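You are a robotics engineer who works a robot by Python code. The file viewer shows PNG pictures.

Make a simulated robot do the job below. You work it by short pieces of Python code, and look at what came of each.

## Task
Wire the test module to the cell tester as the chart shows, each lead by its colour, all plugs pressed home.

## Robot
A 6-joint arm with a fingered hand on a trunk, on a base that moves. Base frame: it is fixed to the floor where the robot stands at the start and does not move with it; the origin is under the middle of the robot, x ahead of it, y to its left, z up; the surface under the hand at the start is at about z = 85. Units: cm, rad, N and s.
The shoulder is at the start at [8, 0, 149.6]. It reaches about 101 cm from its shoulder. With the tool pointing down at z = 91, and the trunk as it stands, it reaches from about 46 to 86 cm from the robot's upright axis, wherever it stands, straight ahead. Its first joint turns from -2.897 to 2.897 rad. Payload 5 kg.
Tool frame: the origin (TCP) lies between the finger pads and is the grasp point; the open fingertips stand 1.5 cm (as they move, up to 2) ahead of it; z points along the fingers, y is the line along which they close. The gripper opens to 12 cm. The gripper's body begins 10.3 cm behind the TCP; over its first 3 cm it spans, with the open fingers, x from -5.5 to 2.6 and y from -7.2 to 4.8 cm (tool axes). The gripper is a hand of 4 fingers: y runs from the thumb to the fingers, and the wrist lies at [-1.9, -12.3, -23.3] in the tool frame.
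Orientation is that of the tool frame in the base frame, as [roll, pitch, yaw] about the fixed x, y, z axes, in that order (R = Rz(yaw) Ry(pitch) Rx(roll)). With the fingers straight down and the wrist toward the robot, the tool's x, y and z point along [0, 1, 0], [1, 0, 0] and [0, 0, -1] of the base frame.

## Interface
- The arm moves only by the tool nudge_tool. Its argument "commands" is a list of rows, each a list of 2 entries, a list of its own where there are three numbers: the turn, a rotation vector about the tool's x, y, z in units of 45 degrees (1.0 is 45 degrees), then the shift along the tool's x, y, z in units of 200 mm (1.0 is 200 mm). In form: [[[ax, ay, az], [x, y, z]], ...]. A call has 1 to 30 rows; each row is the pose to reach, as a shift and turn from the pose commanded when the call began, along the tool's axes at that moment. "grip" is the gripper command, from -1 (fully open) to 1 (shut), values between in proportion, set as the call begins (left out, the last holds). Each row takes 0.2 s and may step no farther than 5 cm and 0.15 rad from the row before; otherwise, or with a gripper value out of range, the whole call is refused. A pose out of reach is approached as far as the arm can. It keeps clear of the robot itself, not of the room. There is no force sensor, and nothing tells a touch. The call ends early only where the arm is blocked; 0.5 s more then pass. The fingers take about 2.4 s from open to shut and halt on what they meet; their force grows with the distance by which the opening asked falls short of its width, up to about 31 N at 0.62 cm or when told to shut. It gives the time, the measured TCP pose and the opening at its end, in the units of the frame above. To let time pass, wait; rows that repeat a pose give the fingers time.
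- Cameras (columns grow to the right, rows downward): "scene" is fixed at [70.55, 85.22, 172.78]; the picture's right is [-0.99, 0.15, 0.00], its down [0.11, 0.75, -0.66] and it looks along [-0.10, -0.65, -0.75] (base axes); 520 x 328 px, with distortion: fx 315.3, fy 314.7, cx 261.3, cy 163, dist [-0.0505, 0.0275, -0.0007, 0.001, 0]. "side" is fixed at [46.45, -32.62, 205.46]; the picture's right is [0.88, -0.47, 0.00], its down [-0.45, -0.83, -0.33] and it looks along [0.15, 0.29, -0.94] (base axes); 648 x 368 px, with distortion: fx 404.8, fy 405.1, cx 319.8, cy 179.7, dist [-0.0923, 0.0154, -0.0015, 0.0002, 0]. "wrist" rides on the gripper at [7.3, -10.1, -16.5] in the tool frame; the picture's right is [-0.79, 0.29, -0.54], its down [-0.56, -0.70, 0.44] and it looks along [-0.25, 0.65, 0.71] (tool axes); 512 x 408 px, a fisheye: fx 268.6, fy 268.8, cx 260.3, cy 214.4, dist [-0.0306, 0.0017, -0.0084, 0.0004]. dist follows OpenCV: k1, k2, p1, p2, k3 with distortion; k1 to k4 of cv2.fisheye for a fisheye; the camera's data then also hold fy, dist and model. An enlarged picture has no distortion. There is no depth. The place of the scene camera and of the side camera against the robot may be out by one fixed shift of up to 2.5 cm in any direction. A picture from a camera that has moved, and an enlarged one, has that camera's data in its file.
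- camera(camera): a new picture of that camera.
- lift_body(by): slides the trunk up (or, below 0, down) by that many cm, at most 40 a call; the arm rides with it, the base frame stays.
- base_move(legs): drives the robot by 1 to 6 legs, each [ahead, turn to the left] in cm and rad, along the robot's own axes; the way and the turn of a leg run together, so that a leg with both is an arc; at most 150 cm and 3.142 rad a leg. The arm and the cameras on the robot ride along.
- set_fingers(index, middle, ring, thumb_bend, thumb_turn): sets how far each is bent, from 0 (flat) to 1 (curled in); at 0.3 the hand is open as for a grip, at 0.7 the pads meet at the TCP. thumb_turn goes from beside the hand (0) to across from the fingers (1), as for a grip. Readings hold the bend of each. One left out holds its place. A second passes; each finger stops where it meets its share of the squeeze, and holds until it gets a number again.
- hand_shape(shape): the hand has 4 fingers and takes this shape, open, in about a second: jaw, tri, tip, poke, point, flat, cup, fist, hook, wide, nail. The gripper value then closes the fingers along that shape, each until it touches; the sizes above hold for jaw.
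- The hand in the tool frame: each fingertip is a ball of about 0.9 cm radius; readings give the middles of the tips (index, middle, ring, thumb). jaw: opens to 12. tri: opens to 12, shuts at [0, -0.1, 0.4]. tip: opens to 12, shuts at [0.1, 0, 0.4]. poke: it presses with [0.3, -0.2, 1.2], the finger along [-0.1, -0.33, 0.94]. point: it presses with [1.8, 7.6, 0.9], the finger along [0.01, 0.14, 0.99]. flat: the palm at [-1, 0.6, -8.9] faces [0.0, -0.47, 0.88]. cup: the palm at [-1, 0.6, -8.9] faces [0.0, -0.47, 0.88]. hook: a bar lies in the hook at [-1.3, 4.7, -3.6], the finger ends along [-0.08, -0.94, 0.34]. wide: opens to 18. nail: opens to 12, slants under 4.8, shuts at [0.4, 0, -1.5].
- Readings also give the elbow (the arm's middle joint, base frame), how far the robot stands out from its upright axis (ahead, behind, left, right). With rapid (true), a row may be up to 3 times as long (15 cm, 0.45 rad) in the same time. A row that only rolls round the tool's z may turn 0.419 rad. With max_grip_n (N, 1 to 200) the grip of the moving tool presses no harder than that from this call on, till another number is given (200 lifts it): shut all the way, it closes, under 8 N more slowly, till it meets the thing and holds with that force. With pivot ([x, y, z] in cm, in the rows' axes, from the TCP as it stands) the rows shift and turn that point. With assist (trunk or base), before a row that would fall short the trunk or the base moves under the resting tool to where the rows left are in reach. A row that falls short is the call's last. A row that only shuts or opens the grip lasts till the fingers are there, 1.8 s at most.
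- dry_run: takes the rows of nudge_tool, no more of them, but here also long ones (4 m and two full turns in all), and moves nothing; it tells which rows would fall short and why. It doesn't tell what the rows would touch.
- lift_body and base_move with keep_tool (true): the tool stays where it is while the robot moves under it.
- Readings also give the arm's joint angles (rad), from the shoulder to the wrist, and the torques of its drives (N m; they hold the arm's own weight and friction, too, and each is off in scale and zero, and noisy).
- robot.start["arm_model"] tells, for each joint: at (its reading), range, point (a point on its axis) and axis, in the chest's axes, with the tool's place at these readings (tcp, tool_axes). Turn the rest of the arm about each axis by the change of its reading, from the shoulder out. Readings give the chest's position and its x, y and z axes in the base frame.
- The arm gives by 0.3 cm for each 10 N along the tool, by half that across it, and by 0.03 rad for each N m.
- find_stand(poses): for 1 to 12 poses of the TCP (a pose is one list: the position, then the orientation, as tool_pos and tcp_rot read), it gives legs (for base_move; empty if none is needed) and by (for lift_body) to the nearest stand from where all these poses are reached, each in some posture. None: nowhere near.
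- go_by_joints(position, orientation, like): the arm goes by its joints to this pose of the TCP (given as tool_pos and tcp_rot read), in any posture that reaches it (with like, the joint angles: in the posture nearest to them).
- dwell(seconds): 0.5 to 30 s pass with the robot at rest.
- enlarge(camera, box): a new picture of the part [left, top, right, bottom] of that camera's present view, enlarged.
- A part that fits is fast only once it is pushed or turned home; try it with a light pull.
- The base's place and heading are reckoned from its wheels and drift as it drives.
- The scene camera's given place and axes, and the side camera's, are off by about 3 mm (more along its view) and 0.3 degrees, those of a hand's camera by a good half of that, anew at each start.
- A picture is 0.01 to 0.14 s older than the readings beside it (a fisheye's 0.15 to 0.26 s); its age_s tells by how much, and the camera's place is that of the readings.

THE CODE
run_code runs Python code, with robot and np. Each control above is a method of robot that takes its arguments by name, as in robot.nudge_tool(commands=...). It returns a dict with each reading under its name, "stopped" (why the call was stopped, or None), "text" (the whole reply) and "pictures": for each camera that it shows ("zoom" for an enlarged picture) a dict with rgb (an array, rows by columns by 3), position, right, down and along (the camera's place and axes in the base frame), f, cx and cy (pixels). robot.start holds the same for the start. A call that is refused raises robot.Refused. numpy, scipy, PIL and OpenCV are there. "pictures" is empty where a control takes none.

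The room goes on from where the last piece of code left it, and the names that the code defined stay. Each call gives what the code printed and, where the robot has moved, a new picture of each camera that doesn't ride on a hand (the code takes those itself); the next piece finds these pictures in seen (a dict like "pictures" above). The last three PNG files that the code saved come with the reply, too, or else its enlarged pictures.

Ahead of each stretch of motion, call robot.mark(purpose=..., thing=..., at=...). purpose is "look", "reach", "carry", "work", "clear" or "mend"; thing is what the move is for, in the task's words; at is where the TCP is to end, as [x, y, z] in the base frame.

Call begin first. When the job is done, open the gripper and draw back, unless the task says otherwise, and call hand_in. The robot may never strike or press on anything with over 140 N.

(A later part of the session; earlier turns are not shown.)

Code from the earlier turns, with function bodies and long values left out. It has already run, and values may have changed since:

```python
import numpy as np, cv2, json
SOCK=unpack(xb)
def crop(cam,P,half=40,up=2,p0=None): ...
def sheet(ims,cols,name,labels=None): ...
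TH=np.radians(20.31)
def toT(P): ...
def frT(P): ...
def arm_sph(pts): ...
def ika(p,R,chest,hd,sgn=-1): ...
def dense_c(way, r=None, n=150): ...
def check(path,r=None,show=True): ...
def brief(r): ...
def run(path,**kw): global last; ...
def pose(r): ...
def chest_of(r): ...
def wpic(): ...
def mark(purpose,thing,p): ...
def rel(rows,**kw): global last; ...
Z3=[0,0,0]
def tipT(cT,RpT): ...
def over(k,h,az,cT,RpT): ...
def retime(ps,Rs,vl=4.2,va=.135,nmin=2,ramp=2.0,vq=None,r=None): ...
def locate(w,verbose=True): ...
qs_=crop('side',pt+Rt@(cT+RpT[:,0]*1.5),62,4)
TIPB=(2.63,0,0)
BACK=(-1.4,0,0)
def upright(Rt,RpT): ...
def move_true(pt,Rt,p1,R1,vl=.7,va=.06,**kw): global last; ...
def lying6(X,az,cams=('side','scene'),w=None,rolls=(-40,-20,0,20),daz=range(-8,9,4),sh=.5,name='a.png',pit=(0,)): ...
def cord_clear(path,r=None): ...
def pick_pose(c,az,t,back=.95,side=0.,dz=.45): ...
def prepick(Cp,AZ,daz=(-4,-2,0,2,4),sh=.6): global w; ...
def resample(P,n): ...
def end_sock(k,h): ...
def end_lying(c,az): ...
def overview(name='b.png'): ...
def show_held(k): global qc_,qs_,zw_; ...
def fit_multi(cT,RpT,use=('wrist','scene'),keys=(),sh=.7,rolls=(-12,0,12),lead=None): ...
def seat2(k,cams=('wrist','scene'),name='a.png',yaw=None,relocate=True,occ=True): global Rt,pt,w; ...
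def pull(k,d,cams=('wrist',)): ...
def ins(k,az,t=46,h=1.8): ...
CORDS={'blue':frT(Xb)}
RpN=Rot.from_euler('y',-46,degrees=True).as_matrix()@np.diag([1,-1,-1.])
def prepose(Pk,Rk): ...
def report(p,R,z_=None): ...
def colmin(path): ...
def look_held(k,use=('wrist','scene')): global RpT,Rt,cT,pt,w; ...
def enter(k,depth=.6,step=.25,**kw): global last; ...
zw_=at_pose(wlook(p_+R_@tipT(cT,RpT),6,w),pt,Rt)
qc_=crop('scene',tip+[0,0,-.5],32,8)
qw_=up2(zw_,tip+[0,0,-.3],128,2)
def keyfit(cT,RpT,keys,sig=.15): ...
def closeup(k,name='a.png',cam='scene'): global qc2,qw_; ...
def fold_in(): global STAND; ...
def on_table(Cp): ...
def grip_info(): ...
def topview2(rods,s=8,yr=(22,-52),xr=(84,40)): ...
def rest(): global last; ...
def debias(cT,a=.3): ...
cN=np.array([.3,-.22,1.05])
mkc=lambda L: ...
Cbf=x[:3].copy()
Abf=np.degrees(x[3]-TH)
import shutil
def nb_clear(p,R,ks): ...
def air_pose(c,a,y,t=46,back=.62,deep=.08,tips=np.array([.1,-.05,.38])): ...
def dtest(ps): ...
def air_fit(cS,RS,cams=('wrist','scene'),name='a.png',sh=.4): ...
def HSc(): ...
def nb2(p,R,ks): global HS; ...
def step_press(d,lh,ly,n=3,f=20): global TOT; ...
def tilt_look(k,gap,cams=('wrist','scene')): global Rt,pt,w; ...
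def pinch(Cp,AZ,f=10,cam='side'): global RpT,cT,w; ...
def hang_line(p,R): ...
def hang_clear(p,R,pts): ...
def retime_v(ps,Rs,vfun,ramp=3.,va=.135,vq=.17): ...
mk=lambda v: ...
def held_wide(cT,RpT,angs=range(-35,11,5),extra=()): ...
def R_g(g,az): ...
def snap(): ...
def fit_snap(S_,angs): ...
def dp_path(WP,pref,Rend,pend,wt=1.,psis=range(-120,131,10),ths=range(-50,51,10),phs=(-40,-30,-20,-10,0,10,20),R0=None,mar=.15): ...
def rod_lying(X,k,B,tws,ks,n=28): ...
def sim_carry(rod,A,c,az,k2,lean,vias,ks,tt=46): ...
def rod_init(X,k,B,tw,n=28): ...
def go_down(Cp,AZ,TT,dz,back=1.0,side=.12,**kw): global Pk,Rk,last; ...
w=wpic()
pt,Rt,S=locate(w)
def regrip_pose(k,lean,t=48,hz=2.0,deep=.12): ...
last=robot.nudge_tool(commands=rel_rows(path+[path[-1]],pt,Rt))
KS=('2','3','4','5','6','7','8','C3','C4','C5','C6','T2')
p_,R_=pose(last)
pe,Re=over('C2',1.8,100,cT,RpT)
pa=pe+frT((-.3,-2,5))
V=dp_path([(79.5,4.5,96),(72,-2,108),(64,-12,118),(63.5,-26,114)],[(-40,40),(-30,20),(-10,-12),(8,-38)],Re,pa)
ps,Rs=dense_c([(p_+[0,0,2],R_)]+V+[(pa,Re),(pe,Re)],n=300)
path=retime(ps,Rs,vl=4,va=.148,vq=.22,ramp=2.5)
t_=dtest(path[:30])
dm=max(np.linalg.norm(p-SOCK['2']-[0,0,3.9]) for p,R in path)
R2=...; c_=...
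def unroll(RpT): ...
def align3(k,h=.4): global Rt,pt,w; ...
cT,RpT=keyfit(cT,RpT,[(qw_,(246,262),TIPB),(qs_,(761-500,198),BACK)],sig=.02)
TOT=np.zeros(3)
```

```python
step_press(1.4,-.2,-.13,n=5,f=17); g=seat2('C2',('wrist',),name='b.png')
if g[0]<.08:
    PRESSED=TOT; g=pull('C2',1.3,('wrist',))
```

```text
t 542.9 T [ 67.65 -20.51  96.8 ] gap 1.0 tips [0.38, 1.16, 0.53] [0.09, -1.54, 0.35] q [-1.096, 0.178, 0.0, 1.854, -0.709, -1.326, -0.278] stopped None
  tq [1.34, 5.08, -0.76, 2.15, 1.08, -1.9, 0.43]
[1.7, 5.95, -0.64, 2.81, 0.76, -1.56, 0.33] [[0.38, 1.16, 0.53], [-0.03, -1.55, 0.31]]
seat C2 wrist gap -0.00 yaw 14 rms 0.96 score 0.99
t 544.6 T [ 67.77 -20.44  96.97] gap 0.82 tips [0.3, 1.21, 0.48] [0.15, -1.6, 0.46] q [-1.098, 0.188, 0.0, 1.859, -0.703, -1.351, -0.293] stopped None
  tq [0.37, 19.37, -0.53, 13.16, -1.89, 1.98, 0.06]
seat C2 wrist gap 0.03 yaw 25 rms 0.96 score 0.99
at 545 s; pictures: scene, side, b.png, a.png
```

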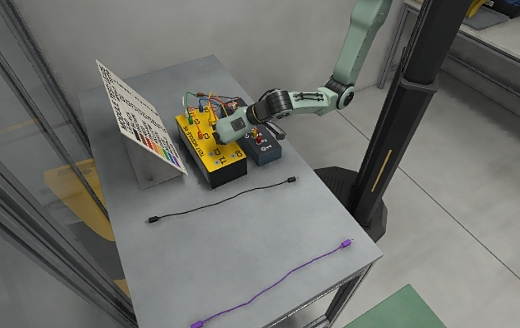

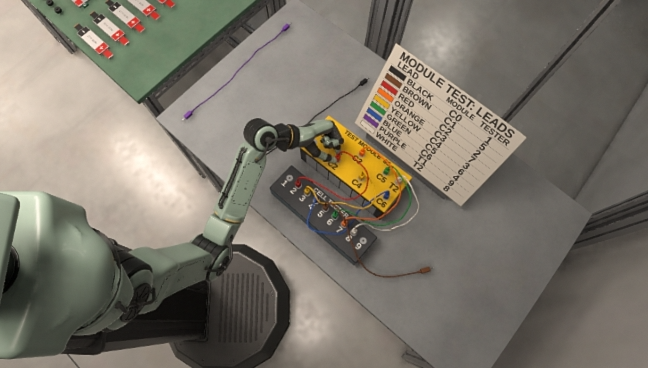

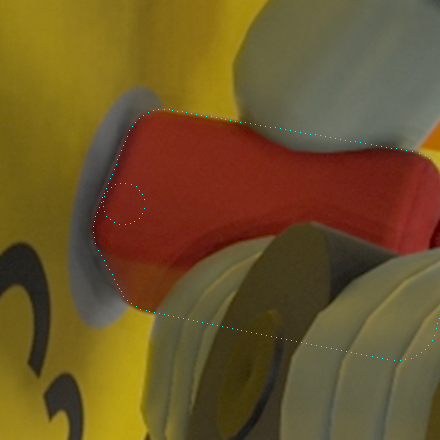

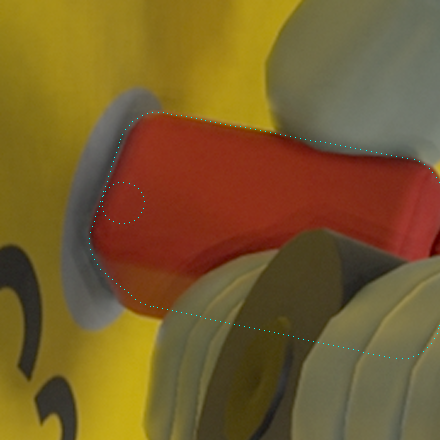

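```python
fold_in(); x=lying6(Cbf,Abf,rolls=(-20,0,20),daz=range(-16,17,4),sh=1.2,name='b.png'); Cbf=x[:3].copy(); Abf=np.degrees(x[3]-TH)
CORDS['red']=mkc([(67.5,-20.9,98.7),(68.3,-22.5,102),(68.5,-26,103.5),(68,-30,103),(65,-33,99.5),(61,-30,96.5),(58,-22,96),(55.5,-17.5,96.5),(54.8,-16.7,95)])
CORDS['yellow']=mkc([(67.8,-29.8,98.7),(68,-31,102),(67.5,-34,103),(65,-37,100),(61,-34.5,96),(57,-28,96.5),(55,-24.5,96.5),(54.8,-21,96.8),(54.8,-20.3,95)])
CORDS['blue']=mkc([(54.8,-23.9,94.6),(54.2,-24.2,96.5),(51,-25.5,96),(48,-28,94.5),(48.5,-32,93),(51.45,-35.1,91.6),(54.55,-35.7,91.8),(56.75,-35.75,93.15),(58.6,-35.6,94.8),(60.9,-36.2,96.7),(66,-38,100),(67.8,-38.8,98.5)])
for da in (0,6):
    for t in (42,44,46):
        p,R=pick_pose(Cbf,Abf+da,t); print(da,t,report(p,R),nb_clear(p,R,['7','8','C6']))
Fb=toT(Cbf); Bb=end_lying(Fb,Abf); KS=KS+('C2',)
XB=np.array([toT(SOCK['5'])+[0,0,3.9],(55.2,-28.5,97.2),(55.6,-31.5,97.6),(55.2,-34.3,97.2),(53.07,-36.7,96.25),(50.29,-38.65,94.37),(48.5,-42,91.5),(48.5,-47,86.5),(52,-53,85.4),Bb[0]],float); print(resample(XB,24)[1]); res_=[]
for nm,lean,vias in (('a',100,[((60,-55,103),-115,25),((63,-42,116),-60,0),((70,-26,114),-10,-35)]),('b',125,[((60,-55,103),-115,25),((63,-42,116),-50,0),((70,-26,114),15,-35)])):
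    o=[]
    for tw in (-40,0,40):
        rod,h=rod_init(XB,'5',Bb,tw,n=24); X1,X2,th,hist=sim_carry(rod,end_sock('5',h),Fb,Abf,'C1',lean,vias,KS); print(nm,lean,tw,'twist',round(th)); o.append(X2)
    res_.append(topview2([XB]+o))
sheet(res_,2,'a.png')
```

```text
T [ 61.23 -61.1   85.83] az -33.8 pitch 0.0 roll 5.5 rms 0.48 sc 0.86
  T [ 61.24 -61.1   85.83] az -34.0 pitch 0.2 roll -0.6 rms 0.51 sc 0.86
  T [ 61.2  -61.24  85.73] az -34.7 pitch 0.6 roll -22.5 rms 0.57 sc 0.79
0 42 q [-0.34  0.24  0.    1.42 -0.8  -1.13  2.08] m 0.88 col 11.2 {'table': 0.7, 'mod': 7.4, 'tes': 3.4, 'chart': 20.4, 'arm': 6.4}{'blue': 6.0, 'white': 2.3, 'green': 5.6, 'orange': 4.0, 'brown': 0.8, 'red': 9.3, 'yellow': 7.1} {'7': 5.1, '8': 3.35, 'C6': 10.57}
0 44 q [-0.34  0.22  0.    1.42 -0.82 -1.1   2.11] m 0.89 col 11.0 {'table': 0.7, 'mod': 7.4, 'tes': 3.1, 'chart': 20.4, 'arm': 6.0}{'blue': 5.8, 'white': 1.9, 'green': 5.4, 'orange': 3.6, 'brown': 0.8, 'red': 9.2, 'yellow': 7.1} {'7': 4.53, '8': 2.8, 'C6': 10.56}
0 46 q [-0.34  0.21  0.    1.42 -0.84 -1.07  2.16] m 0.85 col 10.8 {'table': 0.7, 'mod': 7.5, 'tes': 2.7, 'chart': 20.4, 'arm': 5.4}{'blue': 5.5, 'white': 1.5, 'green': 5.2, 'orange': 3.2, 'brown': 0.8, 'red': 9.2, 'yellow': 7.0} {'7': 4.0, '8': 2.29, 'C6': 10.51}
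6 42 q [-0.3   0.2   0.    1.46 -0.73 -1.04  1.95] m 0.97 col 10.8 {'table': 0.7, 'mod': 9.1, 'tes': 4.2, 'chart': 20.7, 'arm': 6.6}{'blue': 7.7, 'white': 3.6, 'green': 7.0, 'orange': 5.5, 'brown': 0.7, 'red': 11.3, 'yellow': 9.2} {'7': 6.22, '8': 4.32, 'C6': 11.39}
6 44 q [-0.3   0.19  0.    1.46 -0.75 -1.    1.99] m 1.00 col 10.6 {'table': 0.7, 'mod': 9.2, 'tes': 3.7, 'chart': 20.7, 'arm': 6.1}{'blue': 7.4, 'white': 3.3, 'green': 7.0, 'orange': 5.3, 'brown': 0.7, 'red': 11.4, 'yellow': 9.2} {'7': 5.83, '8': 3.94, 'C6': 11.43}
6 46 q [-0.3   0.17  0.    1.46 -0.77 -0.97  2.03] m 0.98 col 10.5 {'table': 0.7, 'mod': 9.3, 'tes': 3.3, 'chart': 20.7, 'arm': 5.6}{'blue': 6.8, 'white': 3.1, 'green': 6.9, 'orange': 5.1, 'brown': 0.7, 'red': 11.4, 'yellow': 9.2} {'7': 5.46, '8': 3.6, 'C6': 11.49}
44.39391158010923
a 100 -40 twist 8
a 100 0 twist 19
a 100 40 twist 24
b 125 -40 twist -2
b 125 0 twist 13
b 125 40 twist 21
at 545 s; pictures: b.png, a.png
```

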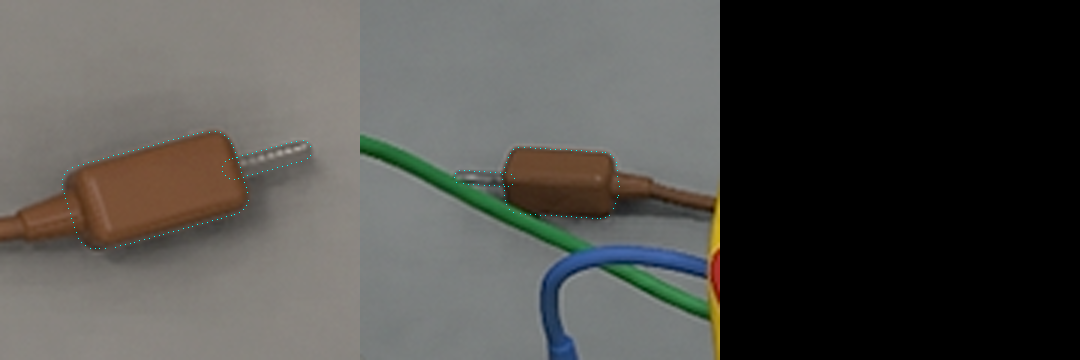

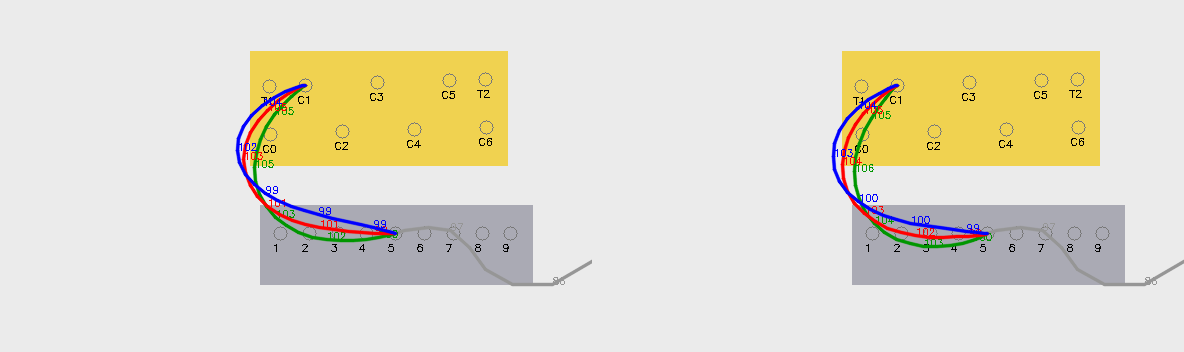

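```python
res_=[]; ROUTES={}
for nm,lean,vias in (('c',100,[((64,-56,105),-110,25),((68,-42,122),-45,-10),((72,-22,124),0,-38),((73.5,-12,114),10,-44)]),
                     ('d',100,[((66,-57,104),-90,20),((74,-46,114),-20,-20),((78,-28,117),10,-40),((76,-15,111),10,-44)]),
                     ('e',100,[((60,-55,106),-100,20),((55,-38,124),-30,-15),((62,-16,124),10,-40),((71,-9,113),10,-44)]),
                     ('f',125,[((64,-56,105),-100,20),((68,-42,121),-20,-15),((73,-24,122),30,-40),((73.5,-13,112),35,-44)])):
    o=[]; ROUTES[nm]=vias
    for tw in (-40,0,40):
        rod,h=rod_init(XB,'5',Bb,tw,n=24); X1,X2,th,hist=sim_carry(rod,end_sock('5',h),Fb,Abf,'C1',lean,vias,KS); print(nm,lean,tw,'twist',round(th),'max dist %.1f'%max(np.linalg.norm(X[0]-X[-1]) for X in hist)); o.append(X2)
    res_.append(topview2([XB]+o))
sheet(res_,2,'a.png')
```

```text
c 100 -40 twist 8 max dist 35.5
c 100 0 twist 19 max dist 35.5
c 100 40 twist 24 max dist 35.5
d 100 -40 twist 8 max dist 33.8
d 100 0 twist 19 max dist 33.8
d 100 40 twist 24 max dist 33.8
e 100 -40 twist 8 max dist 33.6
e 100 0 twist 19 max dist 33.6
e 100 40 twist 24 max dist 33.6
f 125 -40 twist -2 max dist 34.1
f 125 0 twist 13 max dist 34.1
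f 125 40 twist 21 max dist 34.1
at 545 s; pictures: a.png
```

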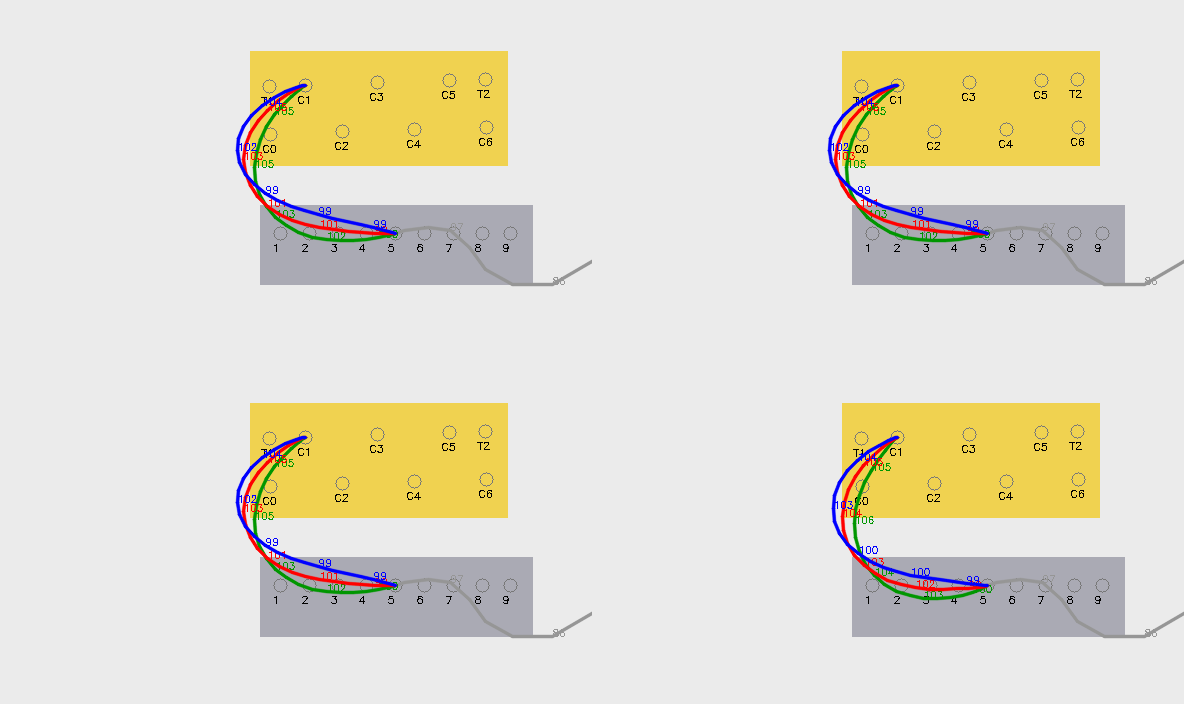

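```python
res_=[]
for lean in (50,100,150,180,210):
    o=[]; ps_=lean-90; vias=[((64,-56,105),-110,25),((68,-42,122),(-110+ps_)/2,-10),((72,-22,124),ps_-10,-38),((73.5,-13,113),ps_,-44)]
    for tw in (-40,0,40):
        rod,h=rod_init(XB,'5',Bb,tw,n=24); X1,X2,th,hist=sim_carry(rod,end_sock('5',h),Fb,Abf,'C1',lean,vias,KS); o.append(X2)
        if tw==0: Xp=X1
    res_.append(topview2([Xp]+o,s=6)); 
    try: print(lean,report(*ins('C1',lean,46,-1.4)),nb_clear(*ins('C1',lean,46,-1.4),['C2','C3']))
    except Exception as e: print(e)
sheet(res_,3,'a.png')
```

```text
50 q [-1.17  0.79  0.    0.75 -0.95 -1.72  0.7 ] m 0.29 col 11.1 {'table': 7.7, 'mod': -1.9, 'tes': 13.0, 'chart': 5.7, 'arm': 14.4}{'blue': 18.2, 'white': 19.9, 'green': 15.5, 'orange': 6.9, 'brown': 20.1, 'red': 7.3, 'yellow': 13.8} {'C2': 5.73, 'C3': 6.27}
100 q [-1.13  0.31  0.    1.59 -0.72 -1.24 -0.14] m 0.76 col 9.2 {'table': 7.7, 'mod': -1.9, 'tes': 11.0, 'chart': 7.2, 'arm': 11.5}{'blue': 16.6, 'white': 21.7, 'green': 17.4, 'orange': 8.8, 'brown': 18.6, 'red': 6.3, 'yellow': 13.8} {'C2': 4.25, 'C3': 7.27}
150 q [-0.81  0.15  0.    1.8   0.31 -1.04 -1.37] m 0.77 col 9.3 {'table': 7.7, 'mod': -1.9, 'tes': 7.6, 'chart': 8.7, 'arm': 12.2}{'blue': 6.7, 'white': 19.9, 'green': 13.1, 'orange': 7.5, 'brown': 10.0, 'red': 2.5, 'yellow': 4.0} {'C2': 1.32, 'C3': 5.84}
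180 q [-0.62  0.28  0.    1.63  0.81 -1.37 -2.  ] m 0.64 col 11.0 {'table': 7.7, 'mod': -1.9, 'tes': 7.6, 'chart': 9.9, 'arm': 11.2}{'blue': 3.3, 'white': 10.4, 'green': 3.8, 'orange': 5.5, 'brown': 1.9, 'red': -0.8, 'yellow': 2.2} {'C2': -1.01, 'C3': 4.43}
210 q [-0.55  0.52  0.    1.25  0.98 -1.73 -2.46] m 0.27 col 13.6 {'table': 7.7, 'mod': -1.9, 'tes': 9.0, 'chart': 8.8, 'arm': 11.2}{'blue': 1.3, 'white': 8.0, 'green': 6.0, 'orange': 2.7, 'brown': 6.8, 'red': -1.1, 'yellow': 1.2} {'C2': 0.55, 'C3': 2.04}
at 545 s; pictures: a.png
```

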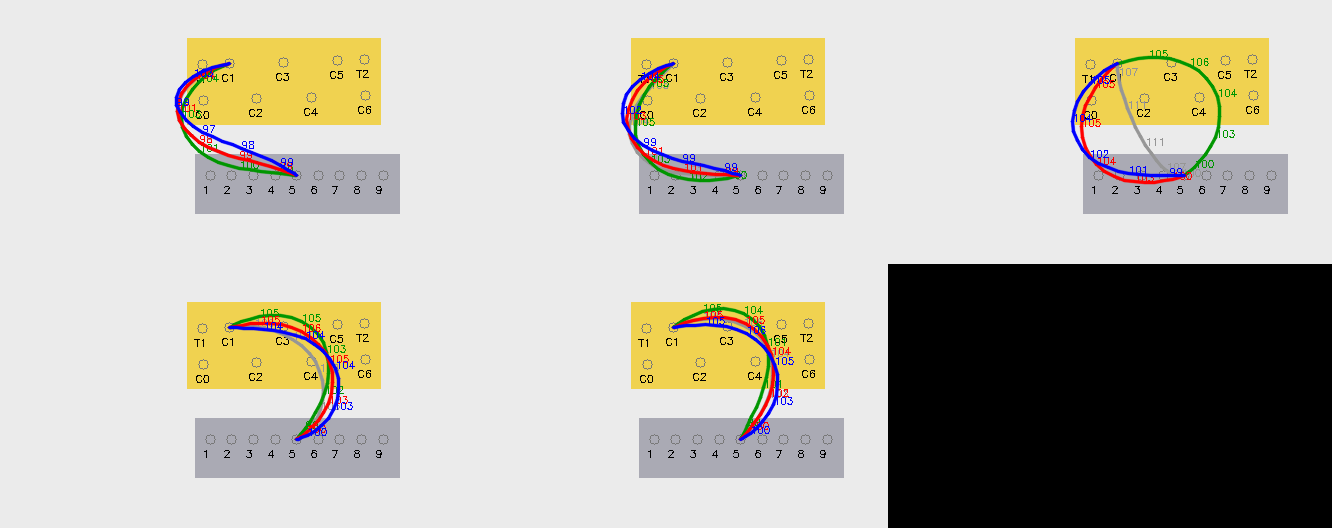

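```python
for lean in (140,155,170,185,200): v=over('C1',-1.4,lean,cN,RpN); print(lean,report(*v),nb_clear(*v,['C2','C3']))
res_=[]
for lean,ov in ((175,175),(165,200),(145,200)):
    o=[]; vias=[((64,-56,105),-105,25),((68,-42,121),-20,-10),((72,-24,121),ov-100,-38),((73.5,-14.5,111),ov-90,-44)]
    for tw in (-60,0,40,80):
        rod,h=rod_init(XB,'5',Bb,tw,n=24); X1,X2,th,hist=sim_carry(rod,end_sock('5',h),Fb,Abf,'C1',lean,vias,KS); o.append(X2)
    res_.append(topview2([XB]+o,s=6))
sheet(res_,3,'a.png')
```

```text
140 q [-0.9   0.17  0.    1.89  0.06 -1.1  -1.08] m 0.67 col 9.2 {'table': 11.5, 'mod': 1.8, 'tes': 11.4, 'chart': 10.4, 'arm': 14.1}{'blue': 12.1, 'white': 20.5, 'green': 16.1, 'orange': 7.2, 'brown': 15.2, 'red': 3.5, 'yellow': 9.4} {'C2': 3.13, 'C3': 6.31}
155 q [-0.78  0.18  0.    1.88  0.39 -1.18 -1.44] m 0.69 col 9.6 {'table': 11.5, 'mod': 1.8, 'tes': 11.4, 'chart': 11.1, 'arm': 14.0}{'blue': 8.0, 'white': 20.0, 'green': 13.5, 'orange': 6.8, 'brown': 10.8, 'red': 2.4, 'yellow': 6.5} {'C2': 2.3, 'C3': 5.97}
170 q [-0.68  0.23  0.    1.8   0.66 -1.32 -1.74] m 0.68 col 10.4 {'table': 11.5, 'mod': 1.8, 'tes': 11.4, 'chart': 11.7, 'arm': 13.5}{'blue': 5.8, 'white': 15.2, 'green': 9.1, 'orange': 6.1, 'brown': 6.9, 'red': 1.2, 'yellow': 5.6} {'C2': 1.6, 'C3': 5.5}
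185 q [-0.6   0.32  0.    1.68  0.84 -1.5  -2.  ] m 0.51 col 11.5 {'table': 11.5, 'mod': 1.8, 'tes': 11.4, 'chart': 12.1, 'arm': 12.7}{'blue': 7.1, 'white': 11.2, 'green': 6.4, 'orange': 5.3, 'brown': 5.1, 'red': 0.2, 'yellow': 6.0} {'C2': 1.46, 'C3': 4.86}
200 q [-0.56  0.43  0.    1.5   0.96 -1.68 -2.22] m 0.32 col 12.8 {'table': 11.5, 'mod': 1.8, 'tes': 11.5, 'chart': 11.5, 'arm': 12.3}{'blue': 6.0, 'white': 9.3, 'green': 6.7, 'orange': 4.4, 'brown': 6.2, 'red': -0.7, 'yellow': 5.8} {'C2': 2.06, 'C3': 4.11}
at 545 s; pictures: a.png
```

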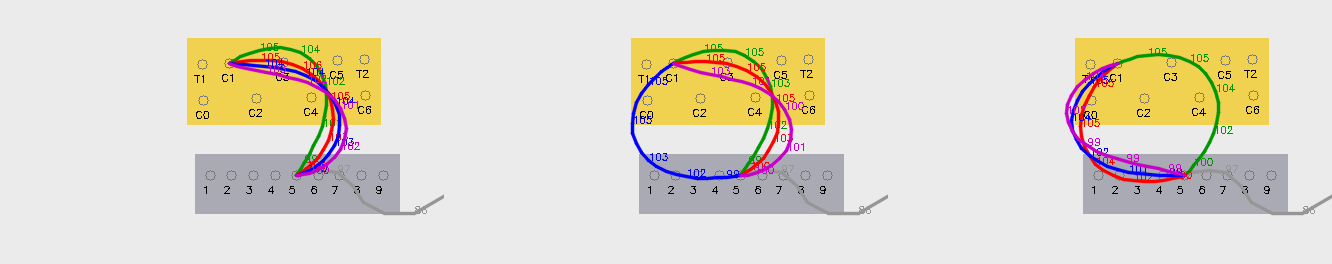

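```python
CORDS['brown']=frT(resample(XB,40)[0]); p_,R_=pose(last); Pk,Rk=pick_pose(Cbf,Abf+2,46); pre=prepose(Pk,Rk); pa=pre+frT((-1.2,.5,7.5))
V=dp_path([(66,-15,105),(64,-23,112),(61.5,-39,112),(58.5,-53,105)],[(5,-38),(-25,-15),(-75,20),(-112,40)],Rk,pa,psis=range(-150,31,10))
ps,Rs=dense_c([(p_-R_[:,2]*2.4+[0,0,.1],R_)]+V+[(pa,Rk),(pre,Rk)],n=300); path=retime(ps,Rs,vl=4.4,va=.148,vq=.22,ramp=2.5); m=check(path); cord_clear(path); t_=dtest(path[:30]); print(colmin(path),t_)
```

```text
(66, -15, 105) (0, -30, -10) [-1.14  0.23  0.    2.11 -0.57 -1.55 -0.16]
   (64, -23, 112) (-30, -10, -20) [-1.    0.26  0.    2.28 -0.66 -1.68  0.21]
   (61.5, -39, 112) (-70, 20, -20) [-0.7   0.22  0.    2.27 -0.71 -1.64  0.89]
   (58.5, -53, 105) (-110, 40, -10) [-0.48  0.19  0.    2.01 -0.82 -1.52  1.62]
rows 25 joint margin 0.27 at 10 max dq 0.16 {'table': 3.2, 'mod': 2.2, 'tes': 4.0, 'chart': 14.1, 'arm': 7.7} q end [-0.33  0.16  0.    1.56 -0.79 -1.09  2.04]
  cord brown [12, 13, 15, 16, 17, 17, 17, 16, 15, 14, 14, 14, 14, 14, 15, 15, 15, 15, 15, 14, 13, 9, 5, 3, 2]
  cord red [1, 2, 4, 7, 7, 8, 8, 9, 8, 9, 9, 9, 10, 11, 12, 13, 15, 16, 17, 18, 17, 16, 13, 12, 11]
8.7 every row is in reach
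at 545 s; pictures: scene, side
```

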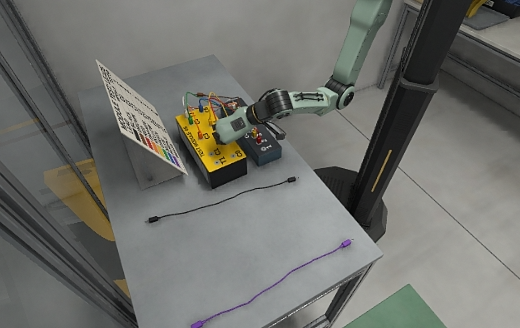

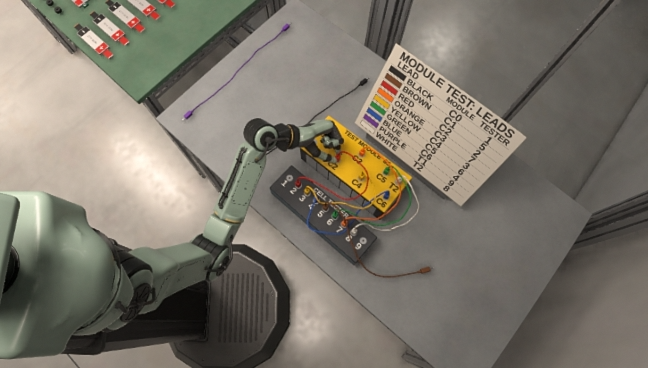

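```python
ch,hd=chest_of(last); A=arm_sph(ika(Pk,Rk,ch,hd)[2]); print({k:round(float((np.linalg.norm(A[:,None,:3]-C[None],axis=2)-A[:,3:]).min()),1) for k,C in CORDS.items()})
mark('reach','brown lead, free plug',Pk); run([(p_-[0,0,.1],R_)]*3+path,grip=.55,max_grip_n=8); rest(); print(last['joint torques'])
Cp,AZ=prepick(Cbf,Abf,daz=range(-6,7,2),sh=.9); print(toT(on_table(Cp)),toT(Cbf)); overview('b.png')
```

```text
{'blue': 5.3, 'white': 2.3, 'green': 6.1, 'orange': 4.1, 'brown': 2.0, 'red': 10.2, 'yellow': 8.0}
t 551.6 T [ 59.26 -59.67  88.96] gap 2.5 tips [0.14, 2.28, 0.45] [0.01, -2.39, 0.4] q [-0.33, 0.155, 0.0, 1.569, -0.78, -1.094, 2.04] stopped None
  err [0.17 0.09 0.15] [ 0.001 -0.007  0.004]
[0.25, 15.8, -0.7, 11.1, -1.05, 0.86, 0.06]
lying T [ 61.53 -61.    85.66] az -34.1 rms 0.44 score 0.83
[ 61.507 -60.876  85.84 ] [ 61.233 -61.096  85.834]
at 552 s; pictures: scene, side, a.png, b.png
```

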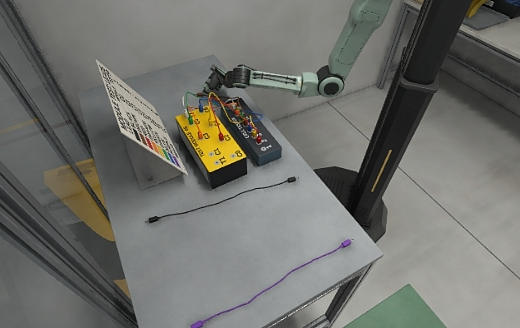

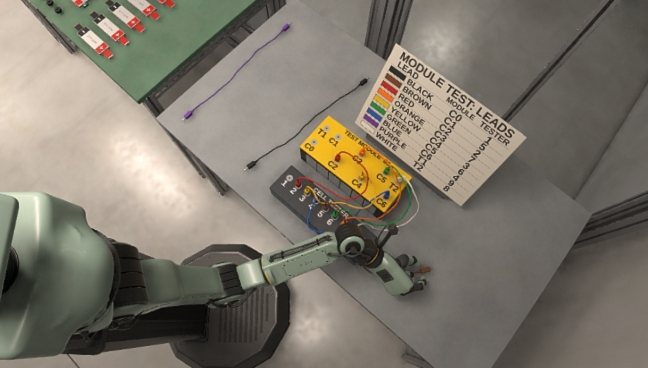

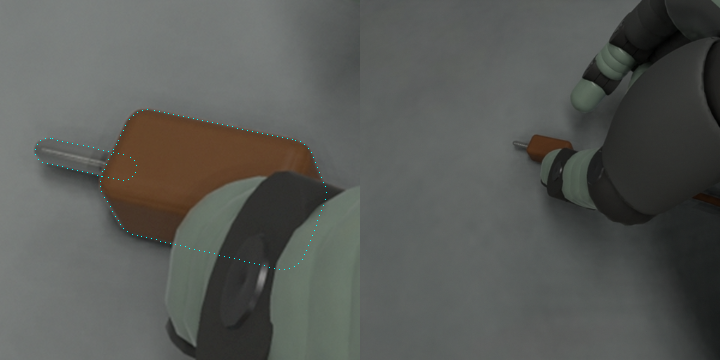

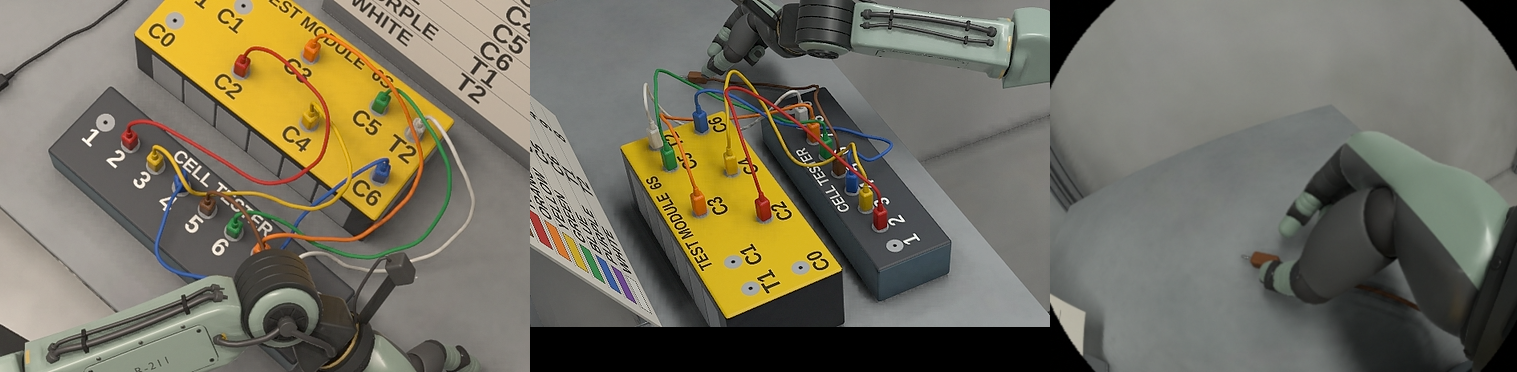

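```python
Cp=on_table(Cp); go_down(Cp,AZ,47,.42,back=1.03); e=pose(last)[0][2]-Pk[2]; print(e)
if e<.25:
    p_,R_=pose(last); rel([(Z3,R_.T@np.array([0,0,max(0,e-.12)]))]*2,grip=1,max_grip_n=10); rest(); brief(last); print(last['joint torques'])
    S1=snap(); c_,R2,im=fit_snap(S1,(40,48)); q=crop('side',p_,64,4); sheet([im,q['rgb'][:510,:510]],2,'a.png')
```

```text
t 553.3 T [ 60.48 -60.42  86.4 ] gap 2.53 tips [0.14, 2.28, 0.45] [0.1, -2.35, 0.41] q [-0.351, 0.208, 0.0, 1.415, -0.862, -1.066, 2.183] stopped None
  err [-0.11 -0.02  0.14] [-0.002 -0.    -0.002]
  tq [0.39, 15.19, -0.81, 9.4, -0.74, 0.5, -0.11]
0.14000000000000057
t 555.0 T [ 60.55 -60.43  86.42] gap 0.96 tips [0.22, 1.3, 0.47] [0.16, -1.61, 0.34] q [-0.349, 0.208, 0.0, 1.415, -0.862, -1.066, 2.183] stopped None
  tq [0.02, 15.65, -0.79, 9.8, -0.98, 0.41, -0.04]
t 555.5 T [ 60.55 -60.42  86.41] gap 1.08 tips [0.22, 1.3, 0.47] [0.2, -1.68, 0.34] q [-0.349, 0.208, 0.0, 1.414, -0.862, -1.066, 2.183] stopped None
[0.09, 16.02, -0.68, 9.84, -1.02, 0.43, -0.02]
t 555.5 [ 0.29 -0.17  1.26] pitch 45.0 yaw -5.3 roll -3.8 rms 0.36 sc 0.75 tips [[-0.65, -1.57, 0.16], [-0.48, 1.39, 0.44]]
at 556 s; pictures: scene, side, a.png
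```

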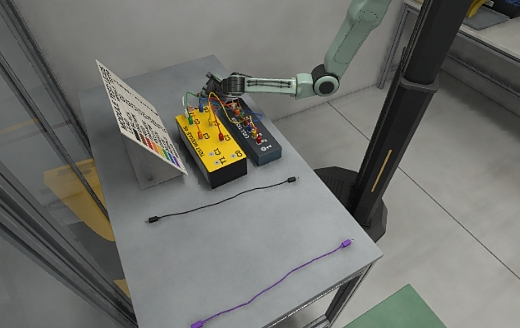

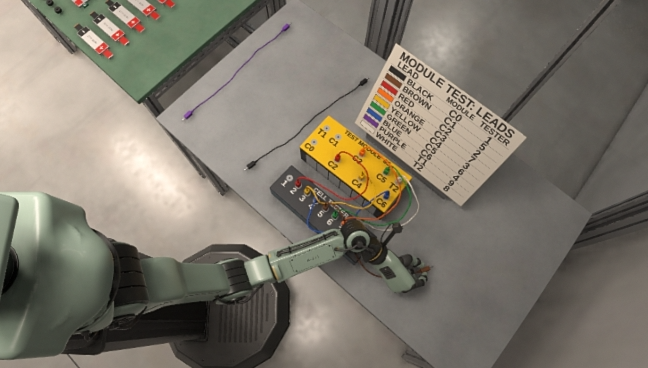

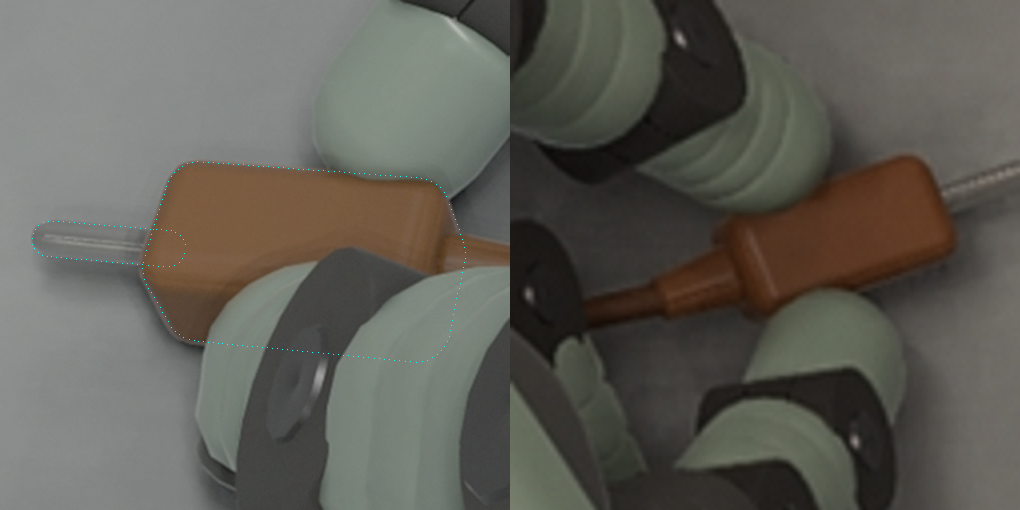

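```python
cT,RpT=debias(c_),R2; p_,R_=pose(last); pe,Re=over('C1',1.8,180,cT,RpT); print(report(*over('C1',-1.4,180,cT,RpT)),nb2(*over('C1',-1.4,180,cT,RpT),['C2','C3'])); pa=pe+frT((0,.8,5.5))
V=dp_path([(61,-59,95),(63.5,-54,106.5),(68,-42,120),(72,-25,120)],[(-118,42),(-90,25),(-20,-10),(55,-36)],Re,pa,psis=range(-150,111,10))
ps,Rs=dense_c([(p_+[0,0,2],R_)]+V+[(pa,Re),(pe,Re)],n=300); path=retime(ps,Rs,vl=4.2,va=.148,vq=.22,ramp=2.5); m=check(path); cord_clear(path); t_=dtest(path[:30]); print(colmin(path),t_,len(path))
dm=max(np.linalg.norm(p-SOCK['5']-[0,0,3.9]) for p,R in path); print(dm)
```

```text
q [-0.59  0.29  0.    1.69  0.89 -1.41 -1.93] m 0.60 col 11.2 {'table': 11.6, 'mod': 1.9, 'tes': 10.1, 'chart': 12.1, 'arm': 12.5}{'blue': 5.3, 'white': 11.2, 'green': 5.6, 'orange': 5.4, 'brown': 3.9, 'red': -0.1, 'yellow': 4.8} {'C2': 0.97, 'C3': 5.09}
   (61, -59, 95) (-120, 40, 0) [-0.35  0.25  0.    1.68 -0.7  -1.32  1.81]
   (63.5, -54, 106.5) (-90, 30, 0) [-0.29  0.36  0.    1.97 -0.31 -1.57  1.08]
   (68, -42, 120) (-20, 0, -20) [-0.37  0.53  0.    2.16  0.1  -1.7  -0.05]
   (72, -25, 120) (50, -40, -10) [-0.57  0.53  0.    2.14  0.51 -1.72 -1.12]
rows 33 joint margin 0.30 at 25 max dq 0.21 {'table': 1.6, 'mod': 5.1, 'tes': 2.9, 'chart': 13.6, 'arm': 5.9} q end [-0.59  0.31  0.    1.75  0.88 -1.47 -1.87]
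  cord white [2, 4, 8, 11, 12, 12, 12, 13, 14, 14, 15, 16, 17, 18, 18, 18, 18, 18, 18, 18, 18, 19, 20, 20, 20, 20, 20, 21, 20, 19, 16, 14, 13]
  cord orange [3, 5, 9, 13, 14, 15, 15, 16, 16, 17, 18, 18, 19, 19, 19, 18, 18, 18, 17, 17, 16, 16, 16, 16, 16, 16, 15, 13, 11, 10, 8, 6, 6]
  cord brown [1, 3, 7, 10, 13, 16, 17, 17, 18, 18, 17, 17, 17, 17, 17, 17, 17, 17, 17, 17, 17, 17, 17, 16, 16, 16, 16, 16, 16, 14, 10, 8, 7]
  cord red [9, 10, 13, 16, 19, 20, 19, 19, 19, 19, 19, 19, 19, 19, 19, 19, 18, 17, 17, 16, 16, 15, 15, 15, 15, 15, 13, 11, 9, 7, 4, 2, 2]
10.8 would fall short: row 27, 28, 29, 30 (row 27: joint 5 at its end (1 is at the shoulder); short by 1.8 cm and 3.194 rad; another posture of the arm rea 33
34.33100835403392
at 556 s; pictures: scene, side
```

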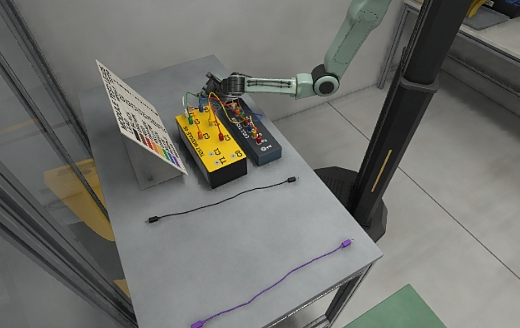

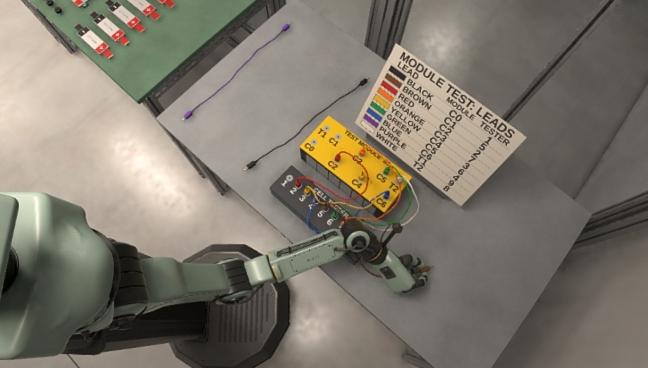

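```python
full=[(p_,R_)]+path; t_=dtest(full[:17]); print(t_)
if t_.startswith('every'):
    mark('carry','brown lead to module socket C1',pe); run(full,grip=1,max_grip_n=12); rest()
    S1=snap(); c_,R2,im=fit_snap(S1,(25,33,41,49,57)); cT,RpT=debias(c_),R2
    look_held('C1',('wrist','scene')); grip_info(); overview('b.png')
```

```text
every row is in reach
t 563.4 T [ 72.89 -16.05 100.53] gap 0.91 tips [0.16, 1.29, 0.53] [0.11, -1.7, 0.4] q [-0.588, 0.312, 0.0, 1.752, 0.887, -1.471, -1.869] stopped None
  err [-0.01 -0.08  0.13] [0.004 0.    0.002]
t 563.9 [ 0.27 -0.12  1.55] pitch 46.4 yaw -2.0 roll 3.3 rms 0.49 sc 0.99 tips [[-0.74, -1.29, 0.58], [-0.78, 1.49, 0.35]]
locate dT [ 0.09  0.24 -0.  ] [-0.     0.001 -0.   ] {'T1': 0.003, 'C1': 0.002, 'C0': 0.002}
refit c [ 0.34 -0.26  1.29] moved [-0.03 -0.   -0.01] pitch 46.3 yaw -1.9 rms 0.52 score 0.99
multi c [ 0.39 -0.37  1.08] pitch 44.6 yaw -2.6 roll -1.1 rms 0.60 key err []
tip - socket (T) [0.09 0.25 1.89] axis [-0.01   0.048 -0.999]
model: wrist tip [171. 225.] side back [769. 195.] scene tip ball [1263.  319.]
tips in plug frame [[-0.61, -1.44, 0.32], [-0.62, 1.36, 0.32]]
at 564 s; pictures: scene, side, a.png, b.png
```

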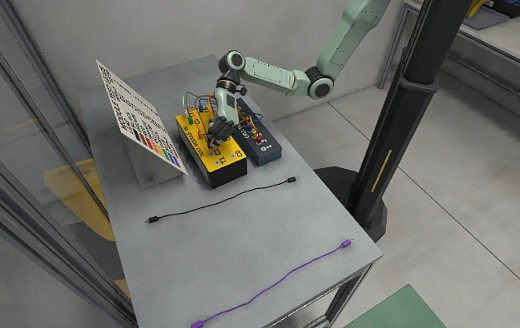

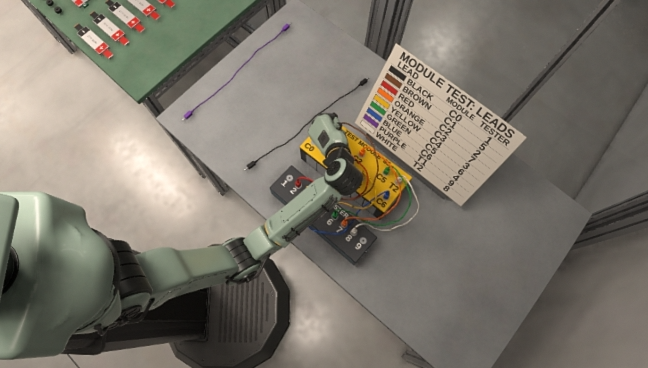

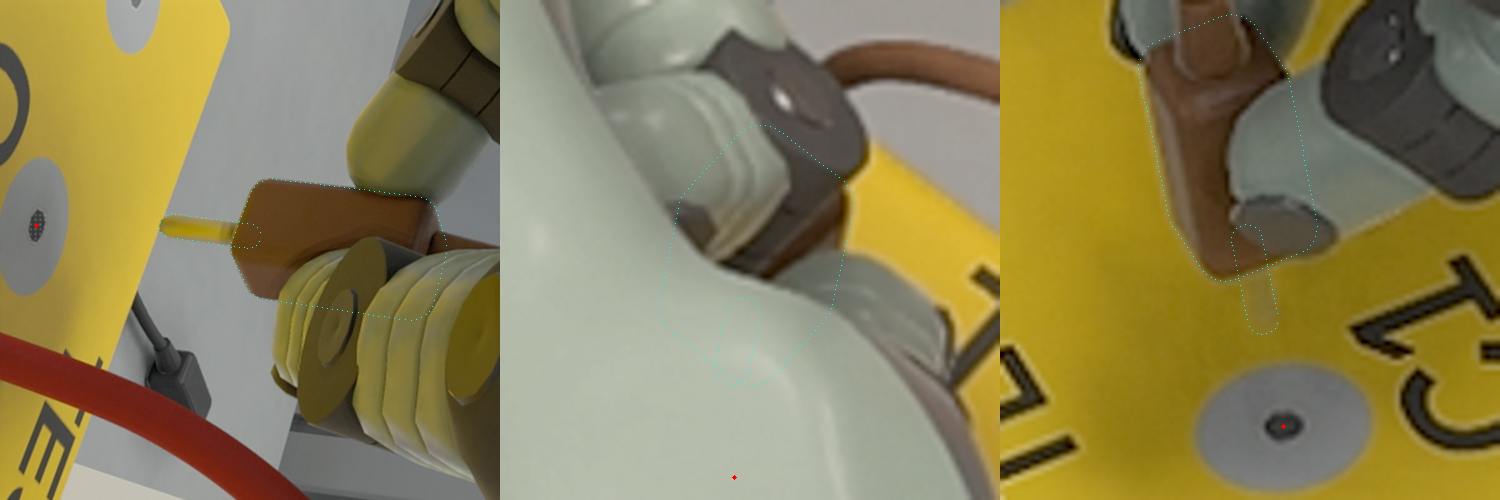

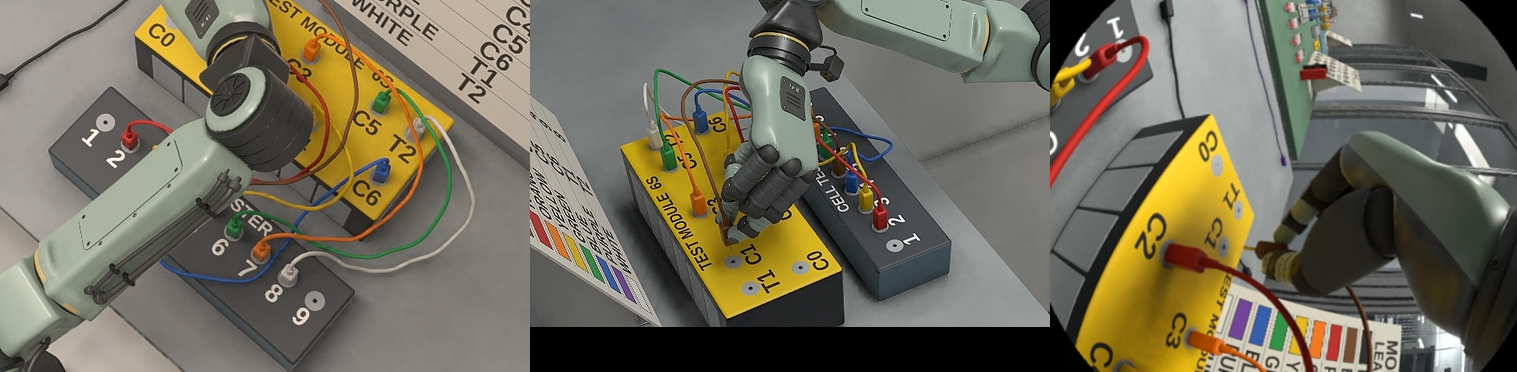

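```python
import inspect, time
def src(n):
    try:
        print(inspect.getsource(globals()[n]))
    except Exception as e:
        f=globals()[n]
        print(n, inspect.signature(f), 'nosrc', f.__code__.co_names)
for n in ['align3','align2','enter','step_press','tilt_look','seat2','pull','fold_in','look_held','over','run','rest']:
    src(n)
print(pt,cT,w)
```

```text
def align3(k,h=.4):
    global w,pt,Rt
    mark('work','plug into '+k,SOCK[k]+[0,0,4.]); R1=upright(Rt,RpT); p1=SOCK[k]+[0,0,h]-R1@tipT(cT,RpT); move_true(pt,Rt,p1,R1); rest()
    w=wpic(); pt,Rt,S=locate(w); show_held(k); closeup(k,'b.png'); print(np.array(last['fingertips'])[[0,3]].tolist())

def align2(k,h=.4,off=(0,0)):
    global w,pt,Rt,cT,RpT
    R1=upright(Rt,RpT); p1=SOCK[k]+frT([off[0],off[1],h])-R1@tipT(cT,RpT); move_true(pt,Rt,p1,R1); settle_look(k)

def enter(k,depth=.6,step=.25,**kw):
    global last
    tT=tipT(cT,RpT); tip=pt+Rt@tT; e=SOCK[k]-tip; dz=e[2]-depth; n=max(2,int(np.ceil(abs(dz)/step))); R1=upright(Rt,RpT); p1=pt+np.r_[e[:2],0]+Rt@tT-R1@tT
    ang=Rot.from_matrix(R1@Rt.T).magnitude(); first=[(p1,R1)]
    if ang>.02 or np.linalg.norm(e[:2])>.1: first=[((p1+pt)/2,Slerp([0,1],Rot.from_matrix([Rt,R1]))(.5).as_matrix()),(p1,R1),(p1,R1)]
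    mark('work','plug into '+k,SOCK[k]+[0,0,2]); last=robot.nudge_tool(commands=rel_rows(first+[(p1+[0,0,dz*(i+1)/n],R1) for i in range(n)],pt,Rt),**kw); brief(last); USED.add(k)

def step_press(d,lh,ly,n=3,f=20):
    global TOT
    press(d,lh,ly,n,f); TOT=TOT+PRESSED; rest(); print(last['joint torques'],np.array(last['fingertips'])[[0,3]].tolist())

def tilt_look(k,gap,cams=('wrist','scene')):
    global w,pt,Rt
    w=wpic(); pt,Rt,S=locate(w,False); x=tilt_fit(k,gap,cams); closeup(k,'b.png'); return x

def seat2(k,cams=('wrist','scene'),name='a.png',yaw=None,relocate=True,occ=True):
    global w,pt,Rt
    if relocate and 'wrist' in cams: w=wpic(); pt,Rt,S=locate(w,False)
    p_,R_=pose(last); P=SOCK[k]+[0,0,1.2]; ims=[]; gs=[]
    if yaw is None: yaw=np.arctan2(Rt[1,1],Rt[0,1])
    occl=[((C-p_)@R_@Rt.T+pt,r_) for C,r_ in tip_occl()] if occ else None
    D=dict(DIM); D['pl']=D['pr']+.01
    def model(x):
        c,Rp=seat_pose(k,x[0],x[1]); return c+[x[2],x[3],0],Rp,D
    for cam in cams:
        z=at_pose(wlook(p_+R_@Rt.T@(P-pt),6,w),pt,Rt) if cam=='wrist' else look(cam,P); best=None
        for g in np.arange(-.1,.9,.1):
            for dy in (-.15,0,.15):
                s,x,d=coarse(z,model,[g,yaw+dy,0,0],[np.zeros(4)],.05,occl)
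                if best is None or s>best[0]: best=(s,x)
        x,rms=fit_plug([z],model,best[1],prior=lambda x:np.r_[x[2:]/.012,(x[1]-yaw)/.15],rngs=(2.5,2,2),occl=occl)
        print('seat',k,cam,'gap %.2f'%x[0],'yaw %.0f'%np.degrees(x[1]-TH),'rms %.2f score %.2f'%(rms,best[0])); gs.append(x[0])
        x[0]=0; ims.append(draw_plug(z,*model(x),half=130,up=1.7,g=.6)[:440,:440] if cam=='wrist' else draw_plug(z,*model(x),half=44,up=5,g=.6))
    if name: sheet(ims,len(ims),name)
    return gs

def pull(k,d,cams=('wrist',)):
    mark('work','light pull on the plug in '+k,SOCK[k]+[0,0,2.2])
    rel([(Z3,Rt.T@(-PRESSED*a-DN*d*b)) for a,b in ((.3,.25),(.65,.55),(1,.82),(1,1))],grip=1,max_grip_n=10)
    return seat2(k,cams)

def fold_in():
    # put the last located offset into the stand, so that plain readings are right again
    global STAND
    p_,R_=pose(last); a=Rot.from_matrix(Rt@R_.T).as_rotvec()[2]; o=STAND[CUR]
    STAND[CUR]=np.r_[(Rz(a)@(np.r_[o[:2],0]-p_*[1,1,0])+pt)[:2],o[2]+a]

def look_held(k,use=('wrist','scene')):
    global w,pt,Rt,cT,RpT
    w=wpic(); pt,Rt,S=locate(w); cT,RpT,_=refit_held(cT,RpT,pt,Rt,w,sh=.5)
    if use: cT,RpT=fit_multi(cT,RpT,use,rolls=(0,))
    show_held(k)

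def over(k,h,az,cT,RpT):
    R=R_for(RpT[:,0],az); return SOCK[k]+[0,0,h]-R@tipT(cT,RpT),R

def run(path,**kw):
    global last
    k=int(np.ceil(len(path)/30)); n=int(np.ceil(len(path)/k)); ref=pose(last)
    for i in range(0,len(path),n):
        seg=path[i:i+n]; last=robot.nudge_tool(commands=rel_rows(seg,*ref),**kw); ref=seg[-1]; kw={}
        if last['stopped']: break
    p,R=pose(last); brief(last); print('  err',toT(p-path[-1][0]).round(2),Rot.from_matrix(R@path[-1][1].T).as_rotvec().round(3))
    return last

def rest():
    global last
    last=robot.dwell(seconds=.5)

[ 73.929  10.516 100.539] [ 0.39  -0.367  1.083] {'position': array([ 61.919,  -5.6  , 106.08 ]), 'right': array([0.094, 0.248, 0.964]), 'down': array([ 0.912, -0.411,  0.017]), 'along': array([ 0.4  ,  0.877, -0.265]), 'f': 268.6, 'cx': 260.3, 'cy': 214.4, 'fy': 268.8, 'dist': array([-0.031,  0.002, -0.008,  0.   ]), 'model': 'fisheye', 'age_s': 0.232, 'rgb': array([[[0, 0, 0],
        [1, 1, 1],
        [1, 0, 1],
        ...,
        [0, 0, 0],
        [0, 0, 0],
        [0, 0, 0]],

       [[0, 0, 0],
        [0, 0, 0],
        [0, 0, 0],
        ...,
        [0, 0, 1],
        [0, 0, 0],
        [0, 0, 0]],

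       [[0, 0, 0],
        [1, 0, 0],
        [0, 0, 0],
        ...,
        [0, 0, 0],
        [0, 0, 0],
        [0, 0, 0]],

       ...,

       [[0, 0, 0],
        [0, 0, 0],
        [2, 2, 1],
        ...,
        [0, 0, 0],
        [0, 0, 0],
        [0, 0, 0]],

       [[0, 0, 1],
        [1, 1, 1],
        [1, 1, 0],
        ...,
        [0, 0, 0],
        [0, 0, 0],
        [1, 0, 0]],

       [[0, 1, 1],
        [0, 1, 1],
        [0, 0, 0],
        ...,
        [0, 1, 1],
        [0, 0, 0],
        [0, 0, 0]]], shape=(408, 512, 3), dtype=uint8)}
at 564 s; pictures: none, as the robot has not moved
```

```python
align3('C1')
```

```text
t 565.0 T [ 72.73 -16.11  98.95] gap 0.92 tips [0.25, 1.09, 0.45] [0.11, -1.7, 0.4] q [-0.6, 0.29, 0.0, 1.752, 0.85, -1.45, -1.906] stopped None
  tq [0.29, 18.06, -0.7, 10.21, 1.74, 1.0, 0.22]
locate dT [-0.01  0.25  0.12] [-0.001 -0.     0.001] {'T1': 0.004, 'C1': 0.004}
tip - socket (T) [-0.11  0.02  0.46] axis [ 0.004  0.004 -1.   ]
model: wrist tip [171. 225.] side back [764. 190.] scene tip ball [1267.  317.]
tip - socket [-0.11  0.02  0.46] axis [ 0.004  0.004 -1.   ]
[[0.25, 1.09, 0.45], [0.11, -1.7, 0.4]]
at 565 s; pictures: scene, side, a.png, b.png
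```

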